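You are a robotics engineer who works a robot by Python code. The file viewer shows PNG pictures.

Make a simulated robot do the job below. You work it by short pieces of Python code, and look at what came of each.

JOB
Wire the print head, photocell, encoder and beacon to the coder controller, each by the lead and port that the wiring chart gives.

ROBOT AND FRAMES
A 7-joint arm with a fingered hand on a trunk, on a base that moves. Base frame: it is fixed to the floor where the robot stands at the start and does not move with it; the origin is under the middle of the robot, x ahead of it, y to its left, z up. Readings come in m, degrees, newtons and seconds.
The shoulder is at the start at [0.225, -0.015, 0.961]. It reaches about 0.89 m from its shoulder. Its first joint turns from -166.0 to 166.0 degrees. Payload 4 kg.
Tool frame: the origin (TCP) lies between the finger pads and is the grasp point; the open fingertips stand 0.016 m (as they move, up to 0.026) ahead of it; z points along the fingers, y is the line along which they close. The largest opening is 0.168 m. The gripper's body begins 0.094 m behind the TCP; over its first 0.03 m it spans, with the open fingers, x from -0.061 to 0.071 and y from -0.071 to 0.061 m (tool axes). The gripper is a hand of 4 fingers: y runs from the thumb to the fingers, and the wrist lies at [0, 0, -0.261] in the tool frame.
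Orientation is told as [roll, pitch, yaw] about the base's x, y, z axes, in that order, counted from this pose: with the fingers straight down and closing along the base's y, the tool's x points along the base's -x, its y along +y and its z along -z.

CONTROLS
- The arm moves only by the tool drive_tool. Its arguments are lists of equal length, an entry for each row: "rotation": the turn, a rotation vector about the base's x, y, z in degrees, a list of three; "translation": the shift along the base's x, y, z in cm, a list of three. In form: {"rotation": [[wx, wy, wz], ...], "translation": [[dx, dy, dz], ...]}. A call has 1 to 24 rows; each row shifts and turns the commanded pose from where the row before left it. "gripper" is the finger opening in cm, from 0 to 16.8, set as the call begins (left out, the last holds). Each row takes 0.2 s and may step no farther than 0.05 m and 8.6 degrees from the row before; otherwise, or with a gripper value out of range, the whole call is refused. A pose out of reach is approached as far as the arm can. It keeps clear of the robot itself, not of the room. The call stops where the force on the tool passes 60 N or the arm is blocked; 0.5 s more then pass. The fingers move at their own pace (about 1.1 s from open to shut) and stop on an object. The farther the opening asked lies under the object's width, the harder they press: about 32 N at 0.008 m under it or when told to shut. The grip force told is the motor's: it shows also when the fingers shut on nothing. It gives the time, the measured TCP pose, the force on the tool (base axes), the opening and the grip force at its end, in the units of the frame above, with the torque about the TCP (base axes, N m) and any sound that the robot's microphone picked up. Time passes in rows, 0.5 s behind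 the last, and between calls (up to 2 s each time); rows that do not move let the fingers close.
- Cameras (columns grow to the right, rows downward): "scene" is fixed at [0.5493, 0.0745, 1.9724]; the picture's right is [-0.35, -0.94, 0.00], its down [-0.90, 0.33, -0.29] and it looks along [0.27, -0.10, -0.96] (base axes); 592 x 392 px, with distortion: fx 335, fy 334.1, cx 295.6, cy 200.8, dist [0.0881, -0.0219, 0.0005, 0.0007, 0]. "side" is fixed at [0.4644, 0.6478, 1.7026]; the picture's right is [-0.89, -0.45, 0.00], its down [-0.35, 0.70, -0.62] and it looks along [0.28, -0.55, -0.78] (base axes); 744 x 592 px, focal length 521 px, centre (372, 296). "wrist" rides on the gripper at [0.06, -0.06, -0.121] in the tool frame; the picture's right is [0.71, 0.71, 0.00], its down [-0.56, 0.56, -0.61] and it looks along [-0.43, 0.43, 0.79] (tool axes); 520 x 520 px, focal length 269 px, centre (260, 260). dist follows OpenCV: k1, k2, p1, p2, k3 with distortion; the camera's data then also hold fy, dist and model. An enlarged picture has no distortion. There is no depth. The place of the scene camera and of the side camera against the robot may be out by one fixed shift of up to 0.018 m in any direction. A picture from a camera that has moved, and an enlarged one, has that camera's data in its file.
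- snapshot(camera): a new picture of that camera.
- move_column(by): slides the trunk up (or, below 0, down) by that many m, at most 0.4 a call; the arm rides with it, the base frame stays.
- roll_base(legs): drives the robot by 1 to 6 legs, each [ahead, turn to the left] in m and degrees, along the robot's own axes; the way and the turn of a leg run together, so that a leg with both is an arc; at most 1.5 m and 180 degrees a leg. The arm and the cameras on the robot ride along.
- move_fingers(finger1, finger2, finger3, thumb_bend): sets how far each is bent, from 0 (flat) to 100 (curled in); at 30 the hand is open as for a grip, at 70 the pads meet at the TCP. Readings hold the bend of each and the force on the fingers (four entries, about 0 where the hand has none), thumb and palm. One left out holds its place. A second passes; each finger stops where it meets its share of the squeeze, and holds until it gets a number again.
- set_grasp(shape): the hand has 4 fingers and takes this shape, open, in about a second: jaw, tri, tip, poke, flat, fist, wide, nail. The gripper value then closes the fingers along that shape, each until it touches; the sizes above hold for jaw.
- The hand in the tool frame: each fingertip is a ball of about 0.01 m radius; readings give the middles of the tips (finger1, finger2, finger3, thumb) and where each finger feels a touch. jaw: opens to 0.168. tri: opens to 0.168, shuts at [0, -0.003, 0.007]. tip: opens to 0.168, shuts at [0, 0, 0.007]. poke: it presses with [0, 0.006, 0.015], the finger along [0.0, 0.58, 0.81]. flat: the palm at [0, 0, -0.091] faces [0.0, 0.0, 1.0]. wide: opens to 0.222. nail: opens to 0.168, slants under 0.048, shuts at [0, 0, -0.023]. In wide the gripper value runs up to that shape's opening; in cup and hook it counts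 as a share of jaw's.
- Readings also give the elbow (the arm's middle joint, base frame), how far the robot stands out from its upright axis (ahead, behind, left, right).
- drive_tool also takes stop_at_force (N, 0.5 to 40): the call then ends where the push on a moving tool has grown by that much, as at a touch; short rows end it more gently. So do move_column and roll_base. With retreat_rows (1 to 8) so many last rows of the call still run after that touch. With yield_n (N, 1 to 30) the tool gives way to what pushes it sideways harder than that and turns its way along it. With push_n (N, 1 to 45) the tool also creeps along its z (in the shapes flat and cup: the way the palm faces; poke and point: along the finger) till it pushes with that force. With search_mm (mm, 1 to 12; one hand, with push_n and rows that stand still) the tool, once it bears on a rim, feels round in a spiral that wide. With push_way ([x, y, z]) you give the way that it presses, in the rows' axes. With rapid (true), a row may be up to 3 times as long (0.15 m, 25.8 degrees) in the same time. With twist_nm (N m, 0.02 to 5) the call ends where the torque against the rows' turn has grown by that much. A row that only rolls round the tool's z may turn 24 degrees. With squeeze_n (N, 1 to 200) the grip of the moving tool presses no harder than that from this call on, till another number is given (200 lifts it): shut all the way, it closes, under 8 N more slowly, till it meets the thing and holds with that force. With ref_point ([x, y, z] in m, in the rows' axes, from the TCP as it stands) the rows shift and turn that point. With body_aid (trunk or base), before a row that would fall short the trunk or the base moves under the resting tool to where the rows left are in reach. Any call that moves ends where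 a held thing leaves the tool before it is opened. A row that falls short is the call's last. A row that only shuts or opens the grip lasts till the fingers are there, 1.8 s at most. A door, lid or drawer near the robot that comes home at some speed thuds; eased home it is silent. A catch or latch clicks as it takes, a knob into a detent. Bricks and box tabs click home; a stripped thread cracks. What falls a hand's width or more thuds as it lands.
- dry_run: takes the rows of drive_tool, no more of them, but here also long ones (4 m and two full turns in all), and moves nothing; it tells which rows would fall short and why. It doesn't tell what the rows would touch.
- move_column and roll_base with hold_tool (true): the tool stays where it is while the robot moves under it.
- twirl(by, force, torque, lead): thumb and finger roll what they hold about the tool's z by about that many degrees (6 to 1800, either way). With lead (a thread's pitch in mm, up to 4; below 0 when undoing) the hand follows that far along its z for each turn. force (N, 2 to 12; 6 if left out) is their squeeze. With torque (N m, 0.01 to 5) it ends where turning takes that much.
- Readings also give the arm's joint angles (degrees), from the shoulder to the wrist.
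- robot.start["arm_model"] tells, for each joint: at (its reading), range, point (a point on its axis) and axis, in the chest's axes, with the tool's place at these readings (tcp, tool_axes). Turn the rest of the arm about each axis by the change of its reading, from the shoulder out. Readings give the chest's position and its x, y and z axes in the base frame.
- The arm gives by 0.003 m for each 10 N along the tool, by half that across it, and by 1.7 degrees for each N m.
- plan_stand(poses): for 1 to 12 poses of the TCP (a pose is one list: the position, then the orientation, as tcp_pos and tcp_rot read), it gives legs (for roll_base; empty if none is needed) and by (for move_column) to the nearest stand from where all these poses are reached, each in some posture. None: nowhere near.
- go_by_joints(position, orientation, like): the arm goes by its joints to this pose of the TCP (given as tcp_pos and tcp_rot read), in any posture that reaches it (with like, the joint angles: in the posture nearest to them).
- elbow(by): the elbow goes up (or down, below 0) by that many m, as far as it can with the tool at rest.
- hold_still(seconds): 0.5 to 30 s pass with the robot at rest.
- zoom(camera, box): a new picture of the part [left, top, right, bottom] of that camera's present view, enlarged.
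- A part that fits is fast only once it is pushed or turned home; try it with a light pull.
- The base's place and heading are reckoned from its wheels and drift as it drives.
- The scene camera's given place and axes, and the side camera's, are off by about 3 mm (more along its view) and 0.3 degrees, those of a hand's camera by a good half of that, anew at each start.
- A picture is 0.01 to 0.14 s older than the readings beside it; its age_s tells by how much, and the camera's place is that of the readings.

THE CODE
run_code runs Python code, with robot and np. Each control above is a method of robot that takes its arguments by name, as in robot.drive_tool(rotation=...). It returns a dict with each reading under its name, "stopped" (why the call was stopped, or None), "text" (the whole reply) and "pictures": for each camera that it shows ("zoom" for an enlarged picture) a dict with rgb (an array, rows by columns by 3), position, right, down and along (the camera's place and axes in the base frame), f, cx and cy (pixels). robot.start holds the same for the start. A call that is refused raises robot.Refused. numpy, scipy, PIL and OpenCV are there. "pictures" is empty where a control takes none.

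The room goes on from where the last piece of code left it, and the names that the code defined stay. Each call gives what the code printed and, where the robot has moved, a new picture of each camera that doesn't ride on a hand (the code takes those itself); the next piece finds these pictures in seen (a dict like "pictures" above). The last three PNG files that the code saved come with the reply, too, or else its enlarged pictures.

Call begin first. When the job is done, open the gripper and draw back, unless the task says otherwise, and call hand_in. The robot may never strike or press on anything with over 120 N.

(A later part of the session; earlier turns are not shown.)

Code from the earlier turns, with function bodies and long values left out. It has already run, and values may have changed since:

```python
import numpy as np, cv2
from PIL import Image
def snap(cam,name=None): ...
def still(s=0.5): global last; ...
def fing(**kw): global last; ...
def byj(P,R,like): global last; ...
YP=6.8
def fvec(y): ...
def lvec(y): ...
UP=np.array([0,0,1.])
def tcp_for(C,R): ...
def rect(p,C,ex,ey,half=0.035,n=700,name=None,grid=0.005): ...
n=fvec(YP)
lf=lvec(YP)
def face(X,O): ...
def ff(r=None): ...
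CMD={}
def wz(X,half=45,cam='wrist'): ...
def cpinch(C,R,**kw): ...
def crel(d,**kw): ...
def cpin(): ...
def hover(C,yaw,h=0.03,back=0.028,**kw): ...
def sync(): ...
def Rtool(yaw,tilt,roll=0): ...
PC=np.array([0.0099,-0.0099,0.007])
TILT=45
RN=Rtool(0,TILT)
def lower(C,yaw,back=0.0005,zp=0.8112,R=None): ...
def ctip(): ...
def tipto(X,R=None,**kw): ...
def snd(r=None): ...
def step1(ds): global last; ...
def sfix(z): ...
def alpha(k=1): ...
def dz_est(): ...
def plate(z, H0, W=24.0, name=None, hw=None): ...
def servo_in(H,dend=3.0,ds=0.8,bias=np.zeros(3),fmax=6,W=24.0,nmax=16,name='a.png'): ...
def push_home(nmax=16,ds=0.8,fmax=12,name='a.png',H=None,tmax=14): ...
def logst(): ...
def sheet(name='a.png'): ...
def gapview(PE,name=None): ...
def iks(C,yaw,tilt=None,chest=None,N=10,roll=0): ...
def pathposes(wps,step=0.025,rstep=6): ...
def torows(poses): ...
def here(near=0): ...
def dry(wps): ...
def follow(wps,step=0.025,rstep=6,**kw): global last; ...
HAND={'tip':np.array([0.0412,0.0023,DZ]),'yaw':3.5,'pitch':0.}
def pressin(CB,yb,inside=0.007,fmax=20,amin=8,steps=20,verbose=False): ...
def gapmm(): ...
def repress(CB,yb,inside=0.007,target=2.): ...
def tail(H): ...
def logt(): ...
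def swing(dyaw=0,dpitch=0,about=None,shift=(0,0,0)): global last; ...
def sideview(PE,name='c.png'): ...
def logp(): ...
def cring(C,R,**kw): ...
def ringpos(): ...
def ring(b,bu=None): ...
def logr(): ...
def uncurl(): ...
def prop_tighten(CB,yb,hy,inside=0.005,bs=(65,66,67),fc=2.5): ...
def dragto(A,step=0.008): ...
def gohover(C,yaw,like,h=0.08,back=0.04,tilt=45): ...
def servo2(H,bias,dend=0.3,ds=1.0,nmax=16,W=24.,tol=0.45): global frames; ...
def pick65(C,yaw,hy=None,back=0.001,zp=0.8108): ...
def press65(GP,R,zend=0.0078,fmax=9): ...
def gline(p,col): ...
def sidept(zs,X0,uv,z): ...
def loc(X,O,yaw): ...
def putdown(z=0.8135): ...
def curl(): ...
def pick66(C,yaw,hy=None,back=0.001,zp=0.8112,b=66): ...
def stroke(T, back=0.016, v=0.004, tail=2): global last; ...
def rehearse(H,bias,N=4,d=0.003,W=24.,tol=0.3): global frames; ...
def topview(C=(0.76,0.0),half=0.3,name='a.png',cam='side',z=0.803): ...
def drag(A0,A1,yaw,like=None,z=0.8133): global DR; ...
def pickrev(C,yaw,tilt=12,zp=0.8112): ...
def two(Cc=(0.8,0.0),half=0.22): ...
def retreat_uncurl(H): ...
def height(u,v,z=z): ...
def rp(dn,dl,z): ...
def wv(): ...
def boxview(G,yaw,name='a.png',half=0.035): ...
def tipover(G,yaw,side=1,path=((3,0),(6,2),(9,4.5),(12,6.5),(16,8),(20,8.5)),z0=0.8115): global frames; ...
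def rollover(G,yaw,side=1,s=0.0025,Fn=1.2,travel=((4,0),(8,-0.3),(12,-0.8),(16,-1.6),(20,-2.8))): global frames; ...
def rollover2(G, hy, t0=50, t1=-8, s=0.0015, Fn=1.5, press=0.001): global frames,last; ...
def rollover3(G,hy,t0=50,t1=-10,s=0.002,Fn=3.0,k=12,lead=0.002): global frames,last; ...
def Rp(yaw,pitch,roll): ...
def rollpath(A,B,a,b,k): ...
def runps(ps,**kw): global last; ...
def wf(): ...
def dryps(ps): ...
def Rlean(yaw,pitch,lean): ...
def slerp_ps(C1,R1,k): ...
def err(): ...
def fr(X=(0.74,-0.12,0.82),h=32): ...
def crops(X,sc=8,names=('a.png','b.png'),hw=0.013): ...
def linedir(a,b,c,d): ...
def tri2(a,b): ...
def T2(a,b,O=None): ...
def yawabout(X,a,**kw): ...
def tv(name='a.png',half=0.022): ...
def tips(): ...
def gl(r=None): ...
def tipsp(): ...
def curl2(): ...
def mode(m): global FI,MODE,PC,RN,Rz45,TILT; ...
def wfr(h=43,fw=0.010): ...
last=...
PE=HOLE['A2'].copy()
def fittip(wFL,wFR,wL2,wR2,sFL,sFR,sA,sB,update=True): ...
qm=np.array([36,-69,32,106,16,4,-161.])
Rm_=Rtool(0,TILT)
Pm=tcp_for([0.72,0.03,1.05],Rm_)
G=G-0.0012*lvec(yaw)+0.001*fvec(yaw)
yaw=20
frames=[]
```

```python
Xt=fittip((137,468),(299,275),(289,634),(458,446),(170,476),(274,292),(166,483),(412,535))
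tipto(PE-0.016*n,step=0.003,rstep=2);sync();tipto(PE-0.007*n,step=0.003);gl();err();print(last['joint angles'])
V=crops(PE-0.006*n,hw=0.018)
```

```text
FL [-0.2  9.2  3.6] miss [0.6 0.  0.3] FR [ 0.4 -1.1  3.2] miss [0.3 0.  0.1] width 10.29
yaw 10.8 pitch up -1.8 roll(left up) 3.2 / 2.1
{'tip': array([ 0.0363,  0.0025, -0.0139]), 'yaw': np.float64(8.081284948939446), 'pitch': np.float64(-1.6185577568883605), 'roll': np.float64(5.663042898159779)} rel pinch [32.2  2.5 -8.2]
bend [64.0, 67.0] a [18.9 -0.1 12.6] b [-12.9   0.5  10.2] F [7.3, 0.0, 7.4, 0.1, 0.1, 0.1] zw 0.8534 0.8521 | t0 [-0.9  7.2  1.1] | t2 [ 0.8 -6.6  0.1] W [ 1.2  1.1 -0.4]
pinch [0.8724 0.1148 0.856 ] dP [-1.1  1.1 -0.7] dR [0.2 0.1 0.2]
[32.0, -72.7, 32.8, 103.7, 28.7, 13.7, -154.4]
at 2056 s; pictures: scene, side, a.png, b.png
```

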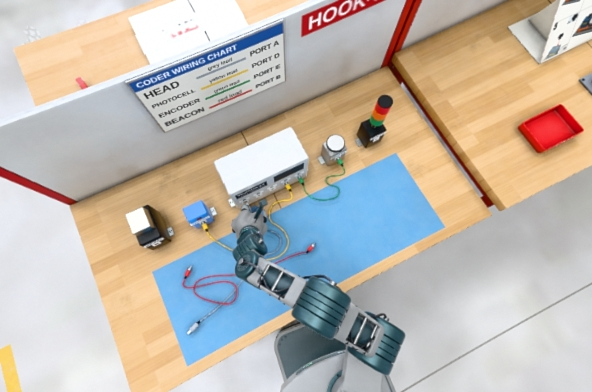

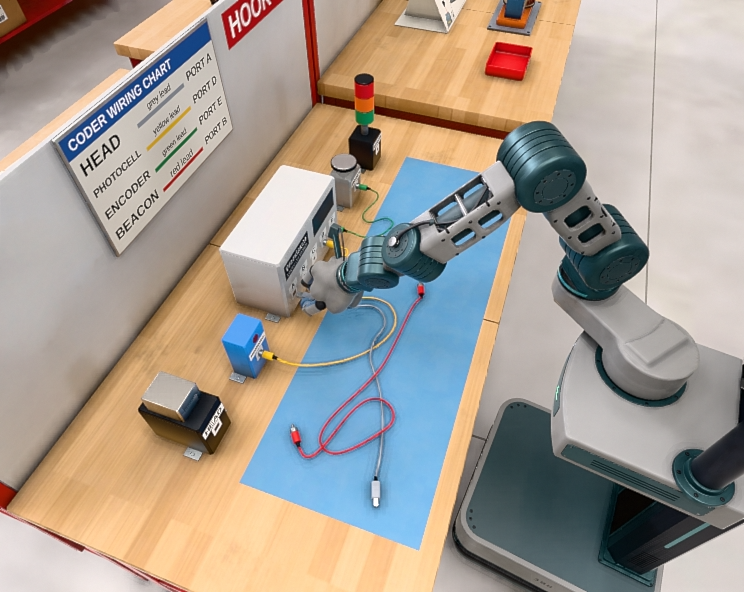

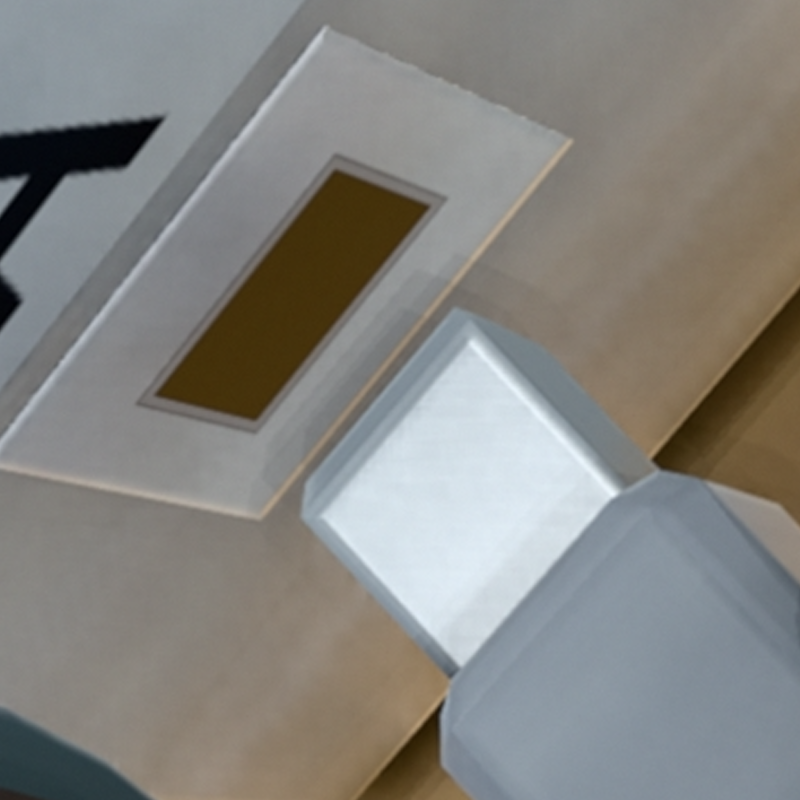

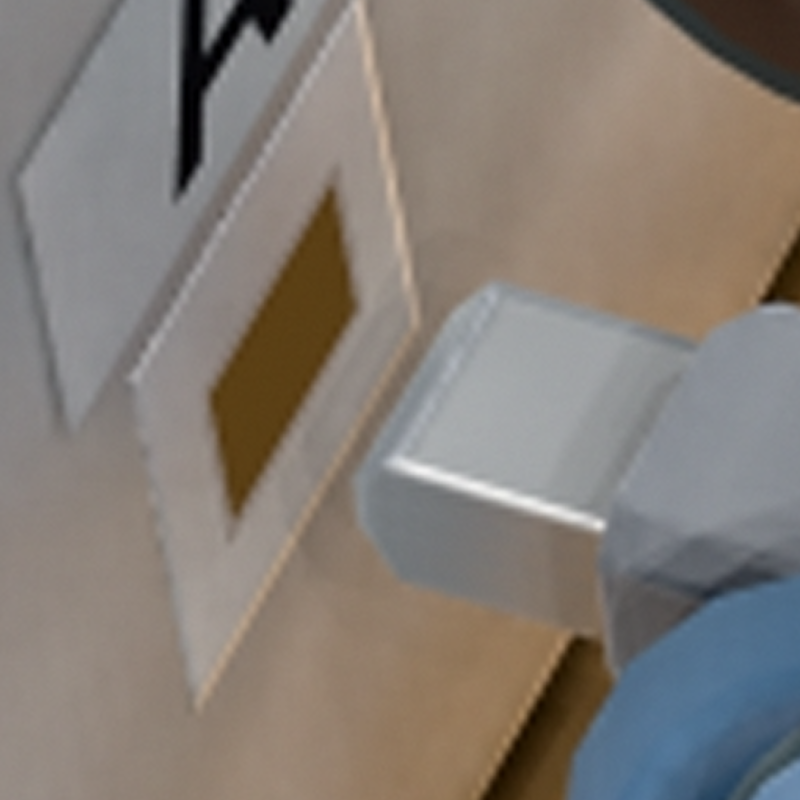

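```python
S=[T2(*q) for q in (((155,395),(210,398)),((336,168),(332,184)),((254,420),(236,520)),((430,205),(358,305)))]
Sc=np.mean(S,0)
Xt=fittip((325,516),(470,338),(460,668),(617,494),(393,456),(504,292),(388,463),(605,525),update=False)
print('socket',face(Sc,PE),'tip - socket',face(Xt,Sc),'ctip - socket',face(ctip(),Sc))
z=wz(PE,43);Hm=plate(z,PE,name='c.png');print(face(Hm,PE))
```

```text
[0.3 6.5 6. ] miss [-0.8  0.1 -0.4]
[ 0.4 -6.5  6. ] miss [-0.7  0.1 -0.4]
[ 0.4  6.5 -2.8] miss [-0.9  0.1 -0.5]
[ 0.3 -6.5 -2.7] miss [-0.8  0.1 -0.4]
FL [-1.4  5.3  3.4] miss [-0.1  0.  -0. ] FR [-1.4 -5.1  3.5] miss [-0.8  0.  -0.4] width 10.37
yaw 6.8 pitch up -0.8 roll(left up) -1.2 / -1.0
socket [0.3 0.  1.6] tip - socket [-7.2 -0.  -2. ] ctip - socket [-7.3 -0.  -1.6]
[ 0.6  0.  -3.2]
at 2056 s; pictures: c.png
```

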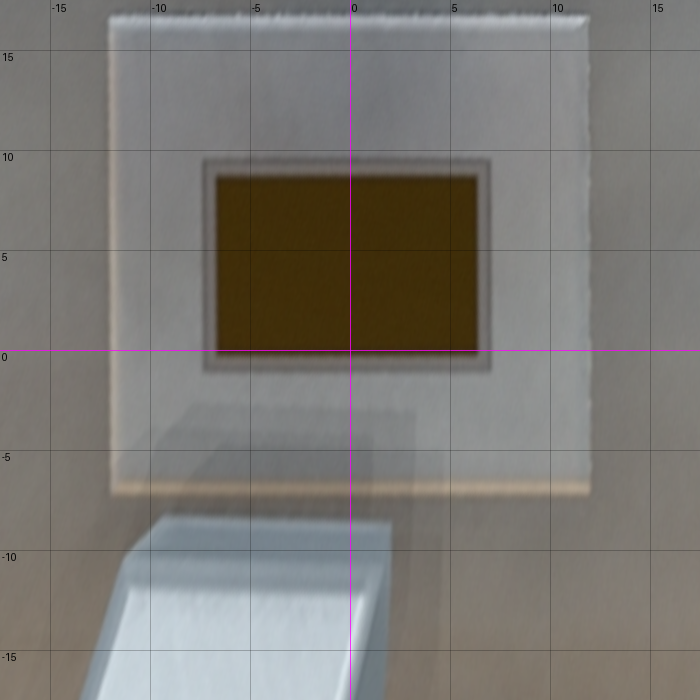

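```python
H=PE.copy()
step1(0.004*n+0.0019*UP);gl();err()
V=crops(PE-0.004*n+0.001*UP,hw=0.018)
```

```text
bend [64.0, 67.0] a [18.9 -0.1 12.6] b [-12.9   0.5  10.2] F [7.4, 0.1, 7.4, 0.0, 0.0, 0.0] zw 0.8559 0.8546 | t0 [-1.2  7.5  1.5] | t2 [ 0.8 -7.2 -0.2] W [-0.8 -0.5  0.7]
pinch [0.878  0.1139 0.8585] dP [ 0.6 -0.2 -0.1] dR [0.2 0.1 0.2]
at 2057 s; pictures: scene, side, a.png, b.png
```

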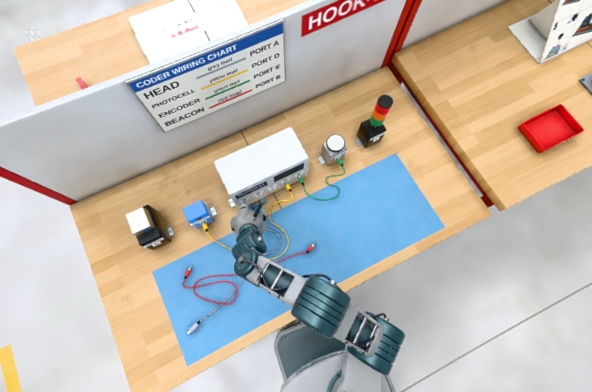

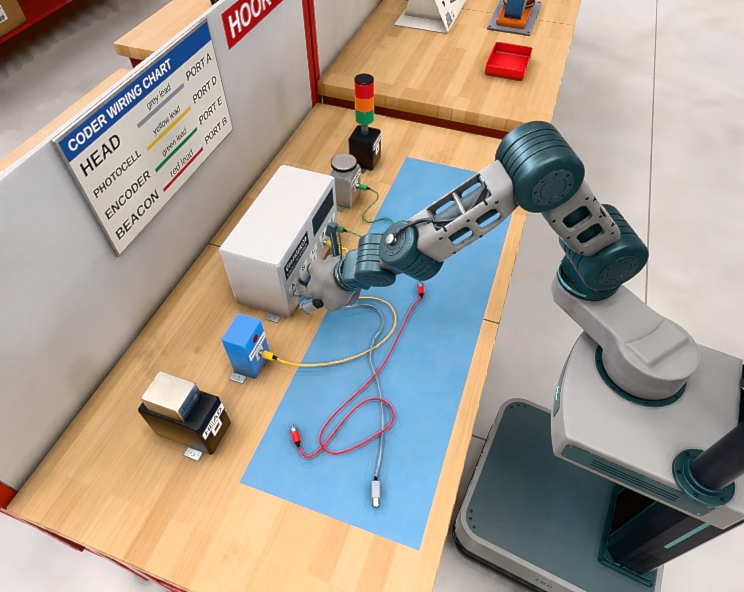

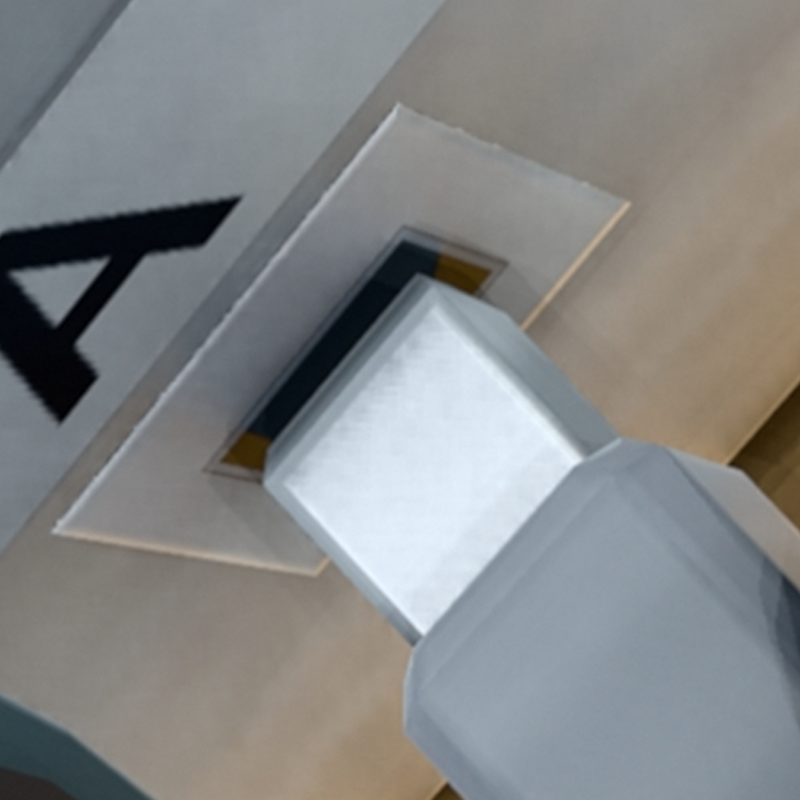

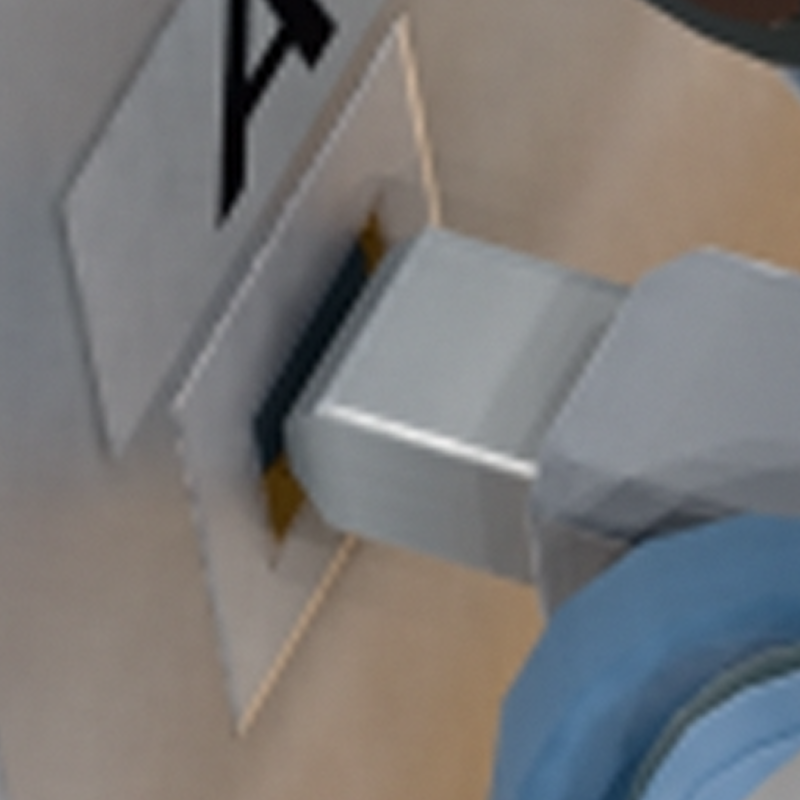

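```python
S=[T2(*q) for q in (((221,461),(254,420)),((404,239),(375,208)))]
Tt=[T2(*q) for q in (((288,484),(326,402)),((432,307),(440,238)))]
d=face(np.mean(Tt,0),np.mean(S,0));print('tip top - socket top',d)
def log2():
    F=ff();gl();print('   tip',face(ctip(),H),'F',F,snd())
    z=wz(H-0.012*n,48);frames.append(rect(z,H-0.014*n+0.005*UP,-lf,n,half=0.022,n=300))
    zs=wz(H-0.012*n,13,'side');frames.append(cv2.resize(zs['rgb'][:,76:668],(300,300),interpolation=cv2.INTER_AREA));return F
frames=[]
c=-0.001*(d[1]*lf+(d[2]+0.55)*UP)
step1(0.003*n+c);log2()
for i in range(4):
    step1(0.002*n);F=log2()
    if F[0]<-5 or last['finger forces'][0]<4: break
sheet()
```

```text
[-1.4  6.7  5.6] miss [ 0.9 -0.   0.4]
[-1.4 -6.2  5.5] miss [ 1.  -0.   0.5]
[-4.8  5.1  5.9] miss [ 1.4 -0.   0.6]
[-4.8 -5.2  6.3] miss [ 0.6 -0.   0.3]
tip top - socket top [-3.4 -0.4  0.5]
bend [64.0, 67.0] a [18.9 -0.1 12.6] b [-13.5  -0.1   8.9] F [7.4, 0.0, 7.3, 0.0, 0.1, 0.1] zw 0.8539 0.8539 | t0 [-0.7  7.4  1.5] | t2 [ 1.9 -7.4 -2.1] W [ 0.6 -0.9 -0.4]
   tip [0.  0.4 0.9] F [-0.2 -0.  -0.2] []
bend [64.0, 67.0] a [18.9 -0.1 12.6] b [-13.5  -0.1   8.9] F [7.8, 0.0, 7.4, 0.0, 0.0, 0.0] zw 0.8556 0.8556 | t0 [-0.8  7.   1.6] | t2 [ 0.8 -7.2 -0.9] W [-2.2 -0.3 -0.1]
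   tip [2.  0.4 0.9] F [-2.4 -0.4  0.5] []
bend [64.0, 68.0] a [19.1  0.  12. ] b [-11.4   0.1   9.5] F [7.9, 0.0, 7.8, 0.1, 0.1, 0.1] zw 0.8557 0.8549 | t0 [-0.9  6.7  1.1] | t2 [-0.  -5.8 -0.6] W [-4.5 -0.8  1.1]
   tip [4.  0.4 0.9] F [-4.2 -0.3  0.6] []
bend [64.0, 68.0] a [17.8  0.2 12.1] b [-13.1   0.    7.3] F [7.8, 0.0, 6.5, 0.0, 0.1, 0.0] zw 0.8550 0.8561 | t0 [0.  7.6 1.6] | t2 [ 1.7 -7.2 -1.3] W [-2.2 -2.1  0. ]
   tip [6.  0.4 0.9] F [-3.3 -0.6  0.3] []
bend [64.0, 68.0] a [17.7 -0.3 11.9] b [-13.3   0.1   6.8] F [7.9, 0.1, 6.6, 0.1, 0.0, 0.0] zw 0.8558 0.8567 | t0 [-1.4  7.   0.2] | t2 [ 1.1 -7.7 -2. ] W [-2.5 -1.7 -0.5]
   tip [8.  0.4 0.9] F [-2.8 -1.2  0.4] []
at 2062 s; pictures: scene, side, a.png
```

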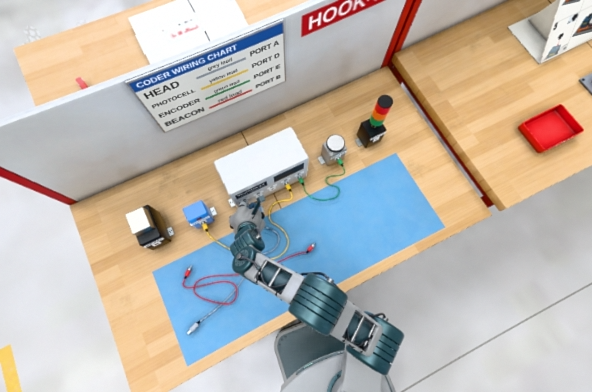

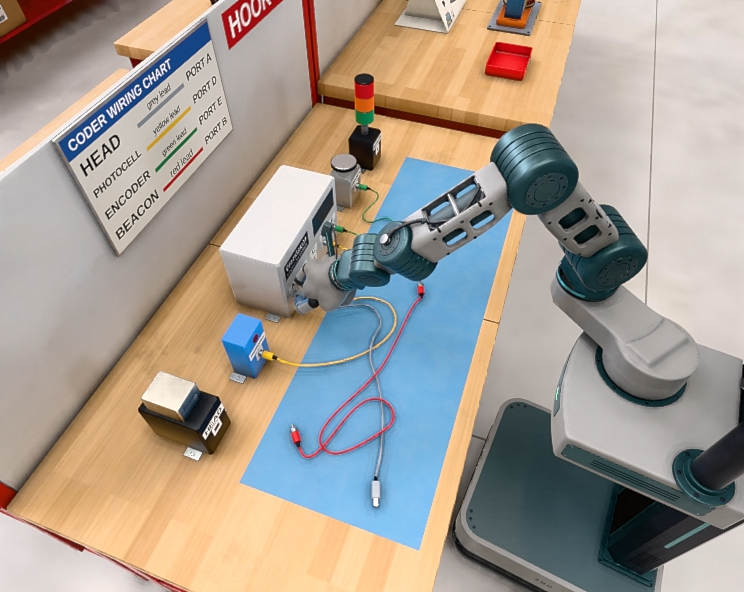

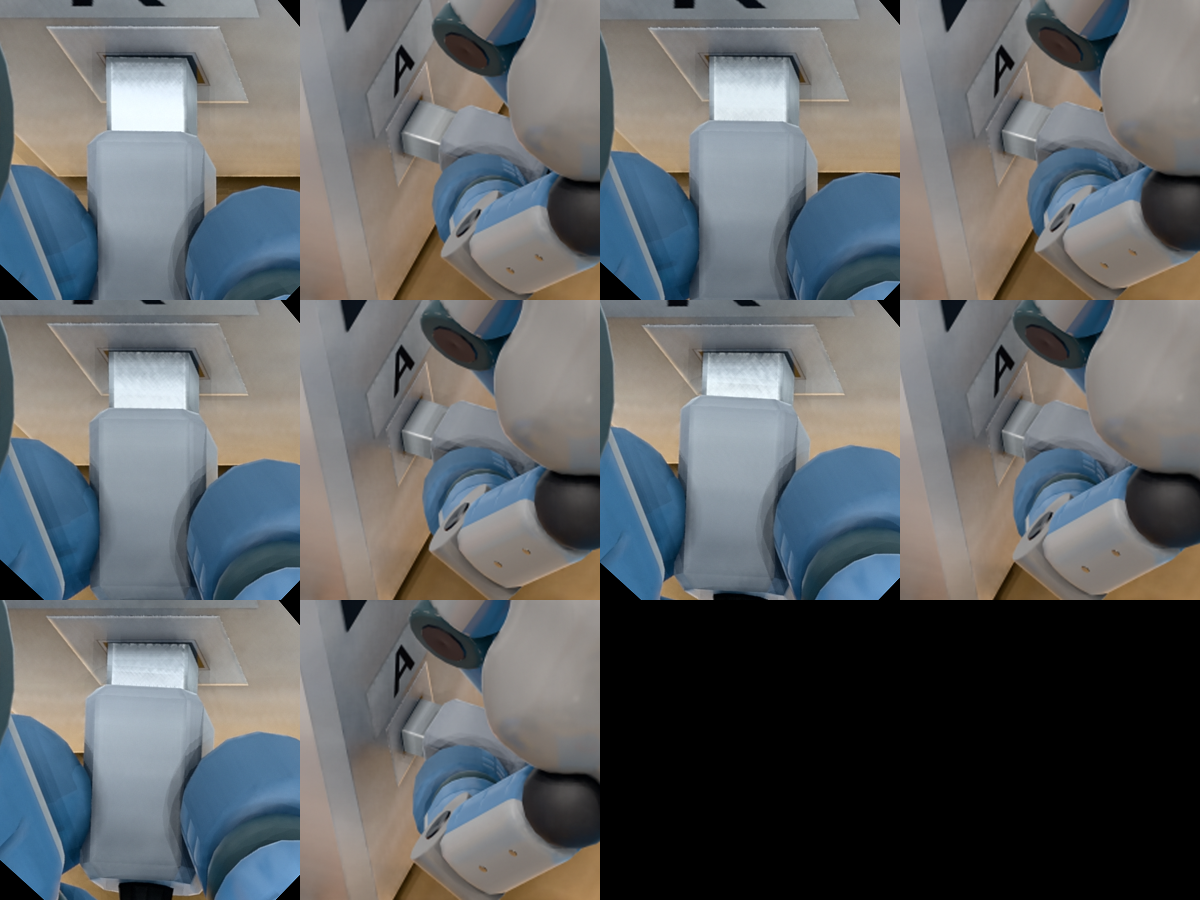

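```python
V=crops(H-0.012*n,hw=0.028);snap('wrist','c.png');gl()
```

```text
bend [64.0, 68.0] a [17.7 -0.3 11.9] b [-13.3   0.1   6.8] F [7.9, 0.1, 6.6, 0.1, 0.0, 0.0] zw 0.8558 0.8567 | t0 [-1.4  7.   0.2] | t2 [ 1.1 -7.7 -2. ] W [-2.5 -1.7 -0.5]
at 2062 s; pictures: a.png, b.png, c.png
```

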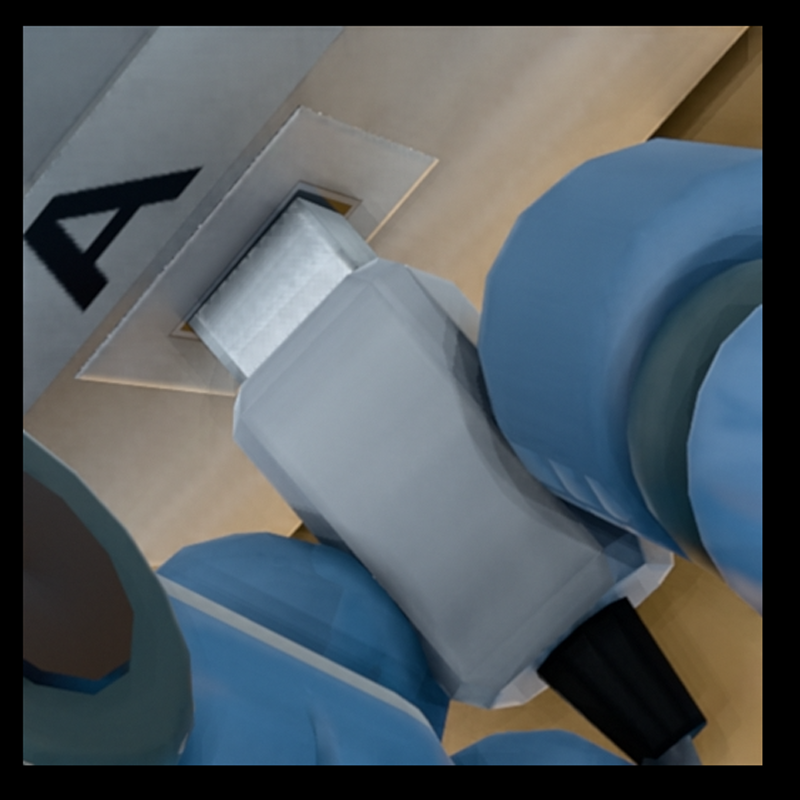

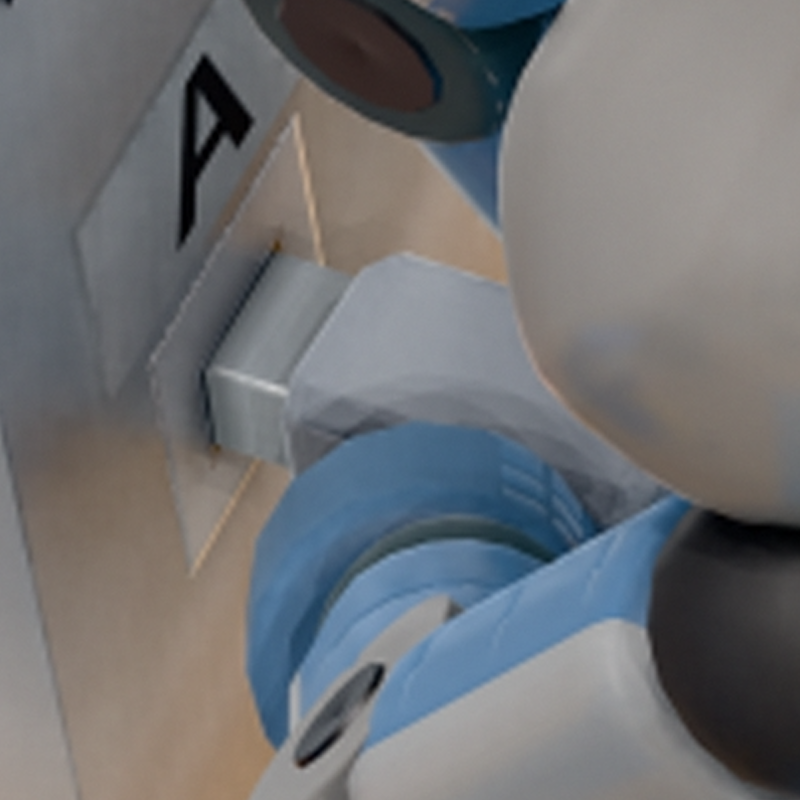

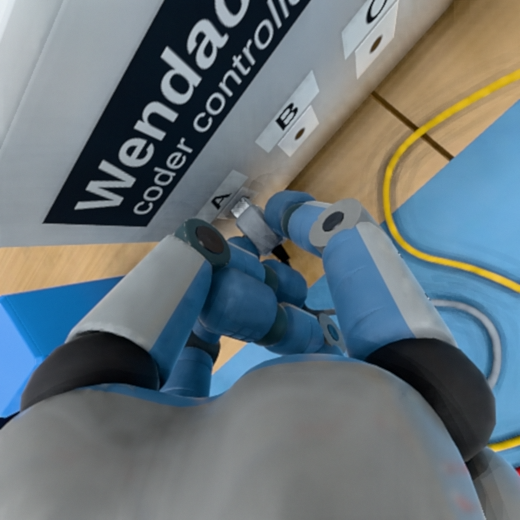

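```python
frames=[]
still(1.5);log2()
for i in range(3):
    step1(-0.0007*n);still(1.5);F=log2()
    if F[0]>0.8: break
sheet()
```

```text
bend [64.0, 68.0] a [17.7 -0.3 11.9] b [-13.3   0.1   6.8] F [8.0, 0.1, 6.6, 0.1, 0.1, 0.0] zw 0.8558 0.8567 | t0 [-1.   7.1  0.7] | t2 [ 1.1 -8.  -2.3] W [-2.2 -2.5 -0. ]
   tip [8.  0.4 0.9] F [-2.7 -1.4 -0. ] []
bend [64.0, 68.0] a [17.7 -0.3 11.9] b [-13.3   0.1   6.8] F [7.9, 0.1, 6.6, 0.1, 0.1, 0.0] zw 0.8558 0.8567 | t0 [-1.2  6.9  0.3] | t2 [ 1.9 -7.4 -1.1] W [-2.9 -1.2  0.9]
   tip [7.3 0.4 0.9] F [-2.7 -1.   0.3] []
bend [64.0, 68.0] a [17.7 -0.3 11.9] b [-13.3   0.1   6.8] F [7.5, 0.1, 6.7, 0.0, 0.0, 0.1] zw 0.8558 0.8567 | t0 [-0.4  6.8  0.8] | t2 [ 1.2 -7.1 -1.5] W [-0.3 -0.9  0. ]
   tip [6.6 0.4 0.9] F [-1.1 -0.9 -0. ] []
bend [64.0, 68.0] a [17.7 -0.3 11.9] b [-13.3   0.1   6.8] F [7.2, 0.0, 6.9, 0.0, 0.0, 0.0] zw 0.8551 0.8560 | t0 [-0.9  6.8  0.4] | t2 [ 1.9 -7.4 -1.9] W [-0.8 -0.8  0.7]
   tip [5.9 0.4 0.9] F [-0.3 -0.5  0.7] []
at 2070 s; pictures: scene, side, a.png
```

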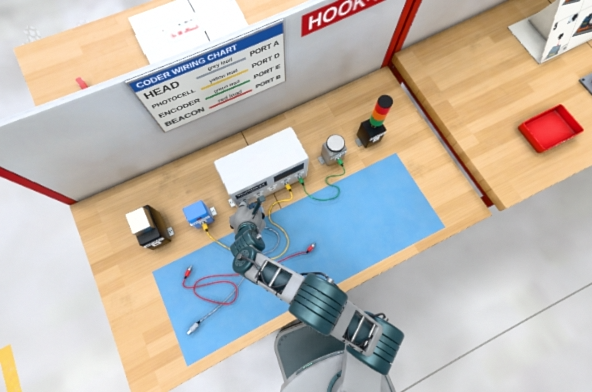

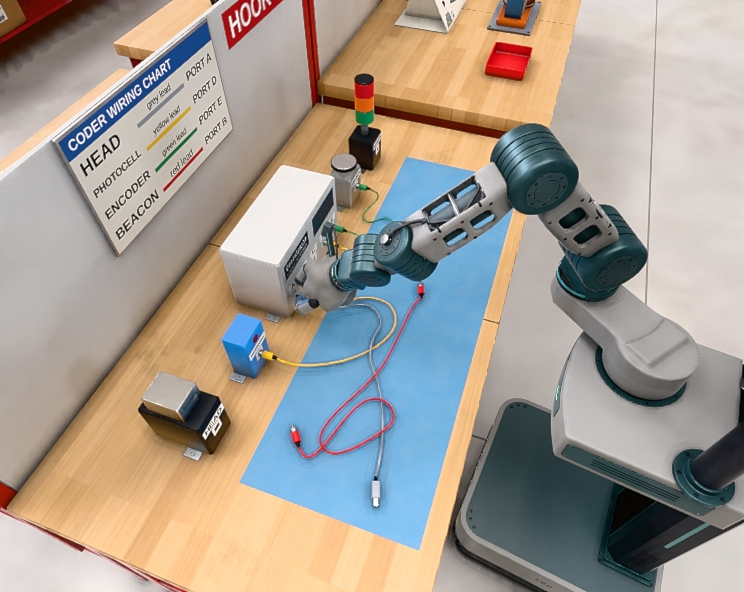

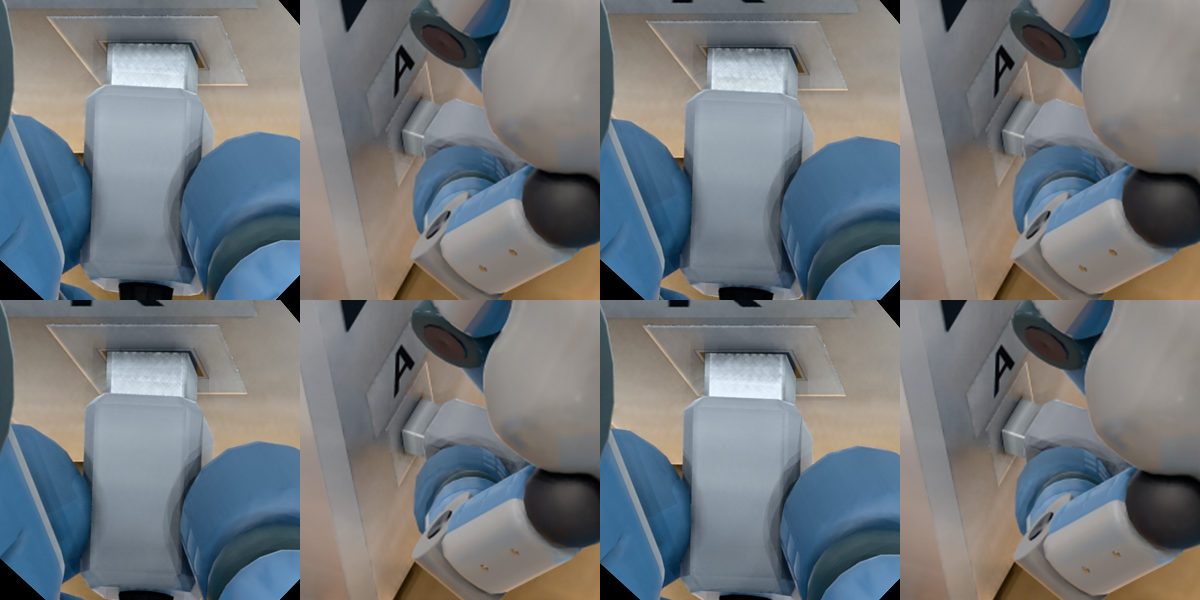

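```python
frames=[]
for i in range(3):
    step1(-0.0007*n);still(1.5);F=log2()
    if F[0]>1.2: break
sheet()
```

```text
bend [64.0, 68.0] a [17.7 -0.3 11.9] b [-11.9   0.2   9. ] F [7.5, 0.0, 9.2, 0.1, 0.1, 0.0] zw 0.8550 0.8543 | t0 [-0.8  5.9  0.4] | t2 [ 0.6 -6.5 -0.6] W [-0.4  0.8  0.7]
   tip [5.2 0.4 0.9] F [-0.2  1.2  0. ] []
bend [64.0, 68.0] a [18.9  0.1 11.7] b [-11.9   0.2   9. ] F [7.4, 0.1, 8.5, 0.0, 0.0, 0.0] zw 0.8555 0.8548 | t0 [-0.1  6.4  1.5] | t2 [ 0.2 -7.6 -0.7] W [ 1.7  0.8 -0.9]
   tip [4.5 0.4 0.9] F [-0.2  0.8 -0.4] []
bend [64.0, 68.0] a [18.9  0.1 11.7] b [-11.9   0.2   9. ] F [7.4, 0.0, 8.4, 0.0, 0.0, 0.0] zw 0.8553 0.8546 | t0 [-0.1  6.7  1.3] | t2 [ 1.4 -7.  -1.1] W [1.5 1.1 1. ]
   tip [3.8 0.4 0.9] F [ 2.4  0.9 -0.1] []
at 2078 s; pictures: scene, side, a.png
```

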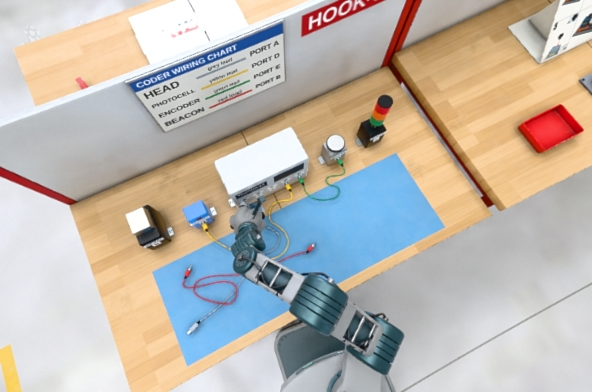

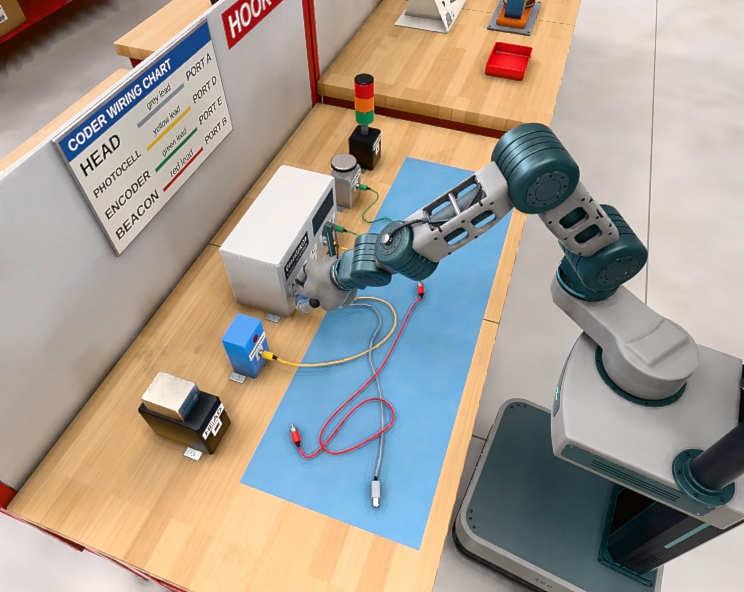

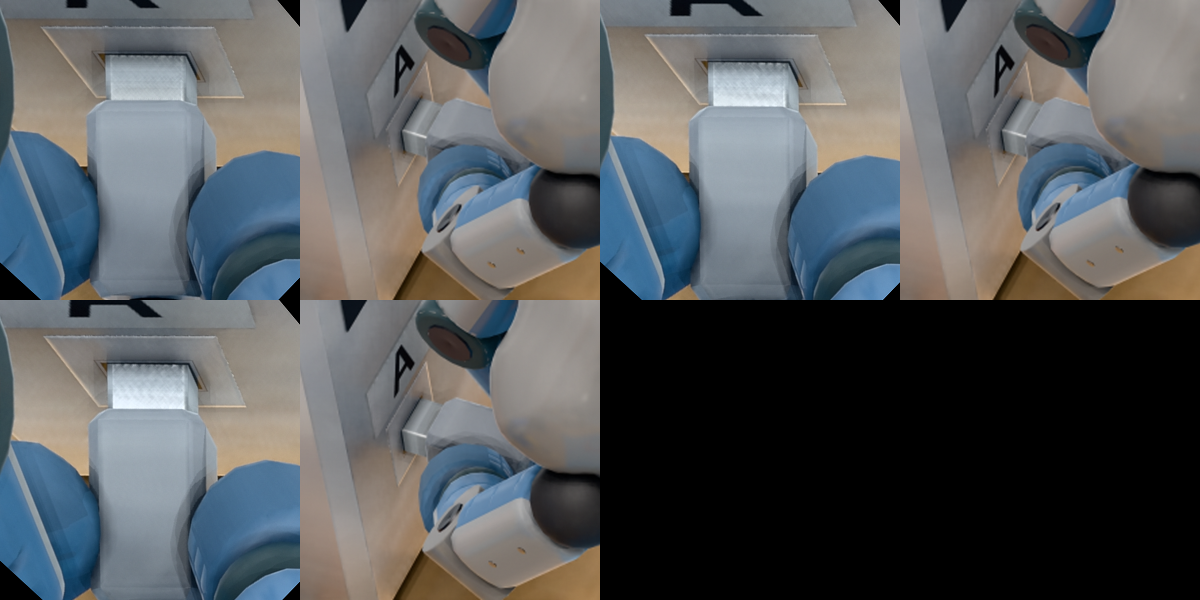

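```python
frames=[]
step1(0.002*n);fing(finger1=71,finger3=71);log2()
for i in range(4):
    step1(0.0015*n);F=log2()
    if last['finger forces'][0]<4: break
sheet()
```

```text
bend [63.0, 70.0] a [21.8  0.2 12. ] b [-10.1  -0.5   6.8] F [5.5, 0.0, 7.6, 0.0, 0.0, 0.1] zw 0.8546 0.8563 | t0 [-0.8  7.9  1.9] | t2 [ 0.2 -6.6 -0.8] W [ 0.6  2.  -0.1]
   tip [5.8 0.4 0.9] F [-0.3  1.3 -0.6] []
bend [63.0, 70.0] a [21.8  0.2 12. ] b [-10.1  -0.5   6.8] F [5.7, 0.0, 7.7, 0.0, 0.1, 0.0] zw 0.8551 0.8567 | t0 [-1.7  7.9  1.3] | t2 [ 1.3 -6.2 -0.6] W [-1.4  1.5 -1.5]
   tip [7.3 0.4 0.9] F [-1.1  2.3 -1.3] []
bend [63.0, 70.0] a [21.8  0.2 12. ] b [-10.1  -0.5   6.8] F [5.8, 0.0, 8.6, 0.0, 0.0, 0.0] zw 0.8562 0.8578 | t0 [-2.2  7.8  1.4] | t2 [ 1.3 -6.7 -0.4] W [-3.6  1.  -0.6]
   tip [8.8 0.4 0.9] F [-3.3  2.6 -0.6] []
bend [63.0, 70.0] a [21.9  0.5 11.8] b [-9.  -0.3  6.1] F [6.2, 0.0, 8.6, 0.0, 0.1, 0.1] zw 0.8547 0.8568 | t0 [-1.7  7.3  0.3] | t2 [ 2.1 -6.7 -0.7] W [-5.2  1.3 -0.7]
   tip [10.3  0.4  0.9] F [-5.3  2.2 -0.4] []
bend [63.0, 70.0] a [22.1  0.1 10.7] b [-9.  -0.3  6.1] F [4.6, 0.1, 6.9, 0.1, 0.0, 0.0] zw 0.8570 0.8580 | t0 [-0.9  6.9 -0.9] | t2 [ 1.3 -6.4  0.1] W [-4.5  1.3  0.2]
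   tip [11.8  0.4  0.9] F [-5.8  1.7 -0.3] []
at 2083 s; pictures: scene, side, a.png
```

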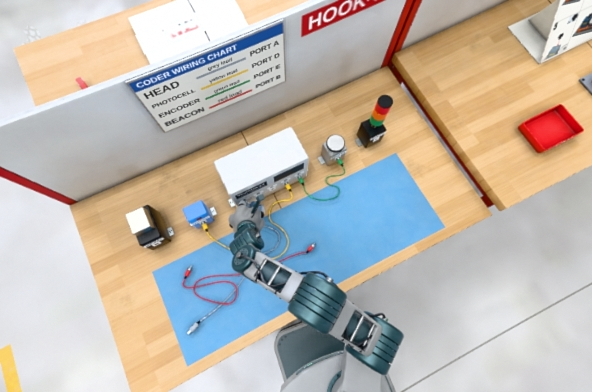

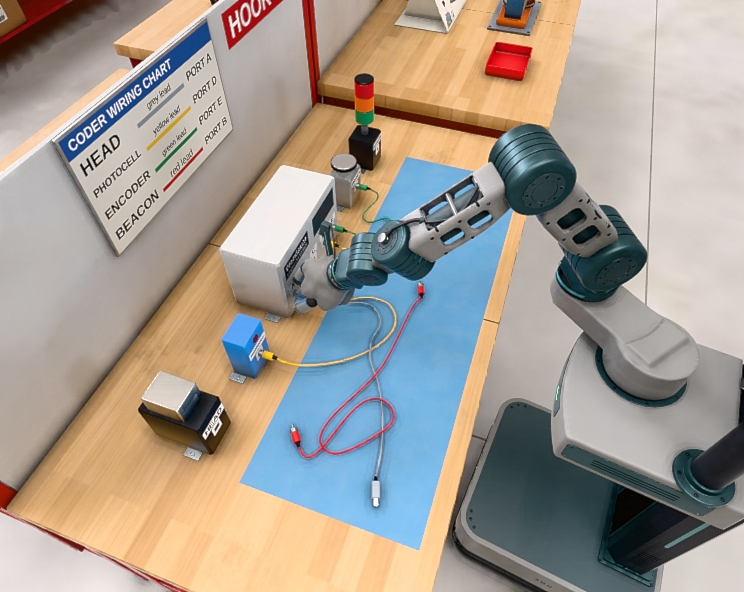

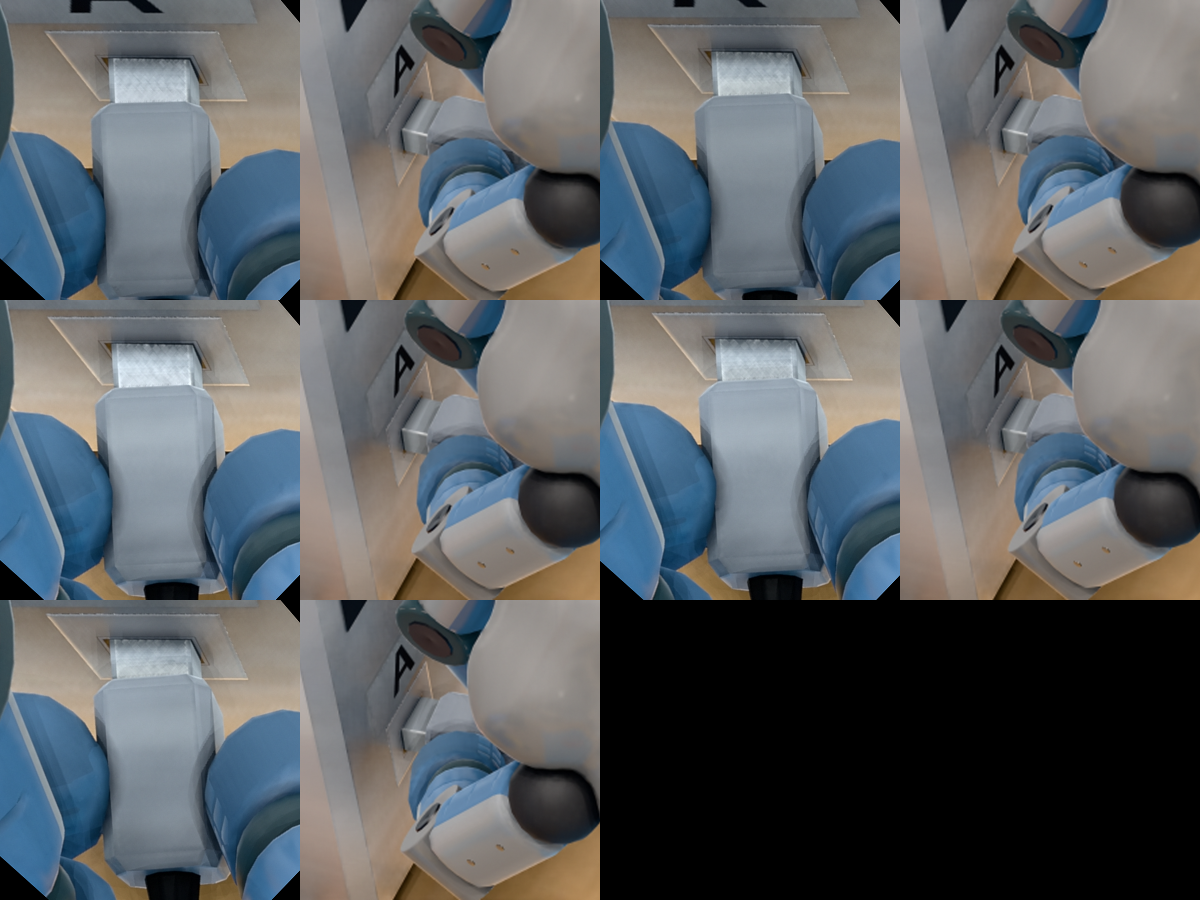

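```python
frames=[]
step1(-0.002*n+0.0006*lf-0.0007*UP);still(0.8);log2()
fing(finger1=59,finger3=64);log2();still(2.0);log2();sheet()
```

```text
bend [62.0, 71.0] a [23.5 -0.7 12.2] b [-8.1  0.4  5.7] F [5.0, 0.0, 6.8, 0.0, 0.0, 0.0] zw 0.8548 0.8562 | t0 [-2.   7.6  0.9] | t2 [ 1.5 -6.6 -0. ] W [-2.8  1.2 -0.6]
   tip [9.8 1.  0.1] F [-2.1  1.5 -0.1] []
bend [59.0, 64.0] a [32.4 -0.2  7.9] b [-22.2   1.    5.8] F [0.1, 0.0, 0.1, 0.0, 0.1, 0.0] zw 0.8600 0.8559 W [ 0.4 -0.4 -0.4]
   tip [9.8 1.  0.1] F [-1.   0.3  0. ] []
bend [59.0, 64.0] a [32.6  0.2  6.4] b [-22.2   1.    5.8] F [0.1, 0.0, 0.0, 0.1, 0.0, 0.0] zw 0.8608 0.8558 W [-0.1  0.4 -0.5]
   tip [9.8 1.  0.1] F [-0.1 -0.1  0. ] []
at 2088 s; pictures: scene, side, a.png
```

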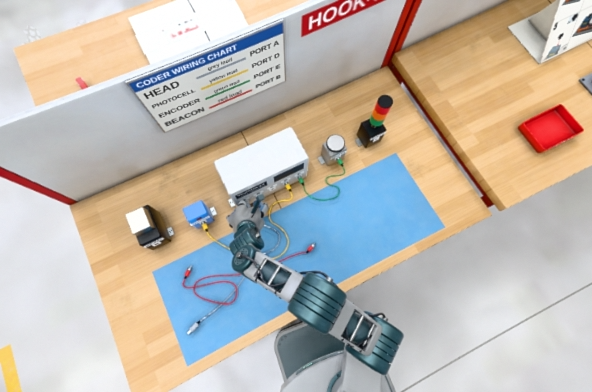

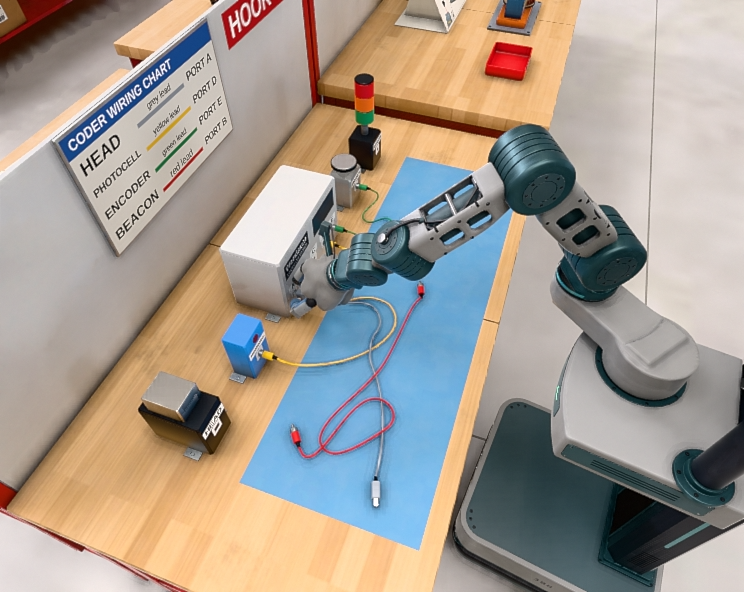

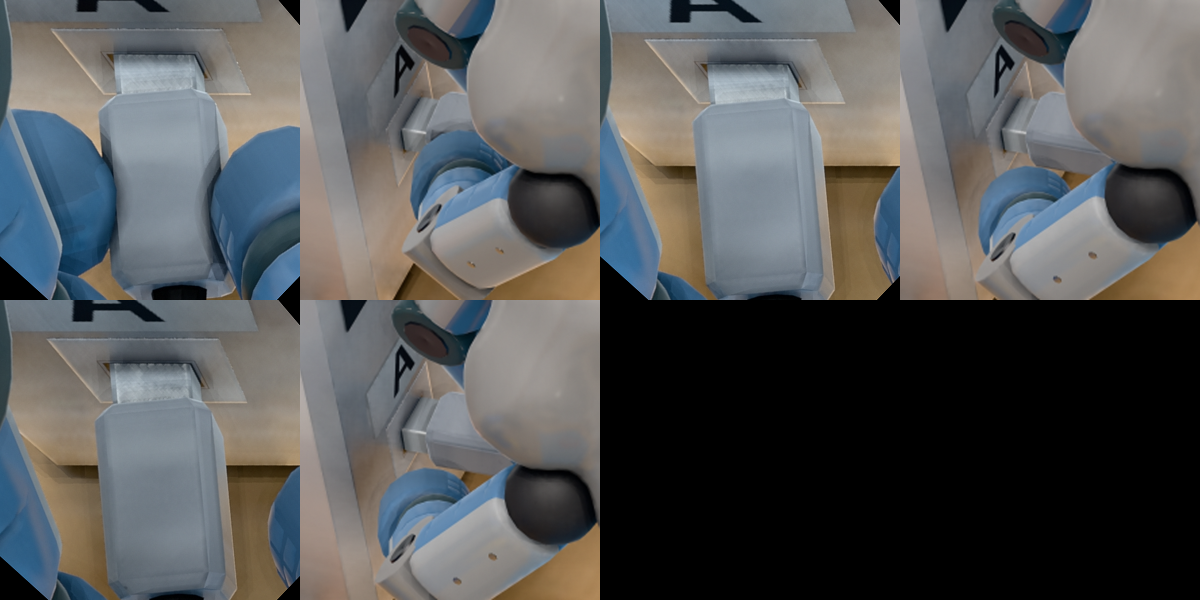

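```python
crel(0.016*UP-0.003*n,step=0.004);crel(-0.03*n+0.03*UP,step=0.008)
cpinch([0.78,0.08,0.97],Rtool(0,TILT),step=0.02);cpinch([0.72,0.03,1.05],Rtool(0,TILT),step=0.03)
fing(finger1=52,finger3=52);fing(thumb_bend=58);still(1.5);fing(finger2=60);still(1.8);fing(finger1=62,finger2=62,finger3=62,thumb_bend=62);print(last['bend'])
mode('adj')
Rm_=Rtool(YP,55);Pm=tcp_for([0.74,0.05,1.03],Rm_)
byj(Pm,Rm_,[-55,85,0,125,-25,10,120]);CMD['P'],CMD['R']=Pm,Rm_;print(last['joint angles'],last['stopped']);err()
zs=wz(H-0.06*n-0.02*UP,45,'side');Image.fromarray(zs['rgb']).save('b.png')
z=wz(H-0.05*n,70);Image.fromarray(z['rgb']).save('c.png')
```

```text
[62.0, 62.0, 61.0, 62.0]
[-53.8, 101.4, -16.7, 143.7, -42.6, 9.7, 105.2] None
pinch [0.7399 0.0511 1.0294] dP [-0.   1.1 -0.6] dR [-0.1 -0.3 -0.1]
at 2107 s; pictures: scene, side, b.png, c.png
```

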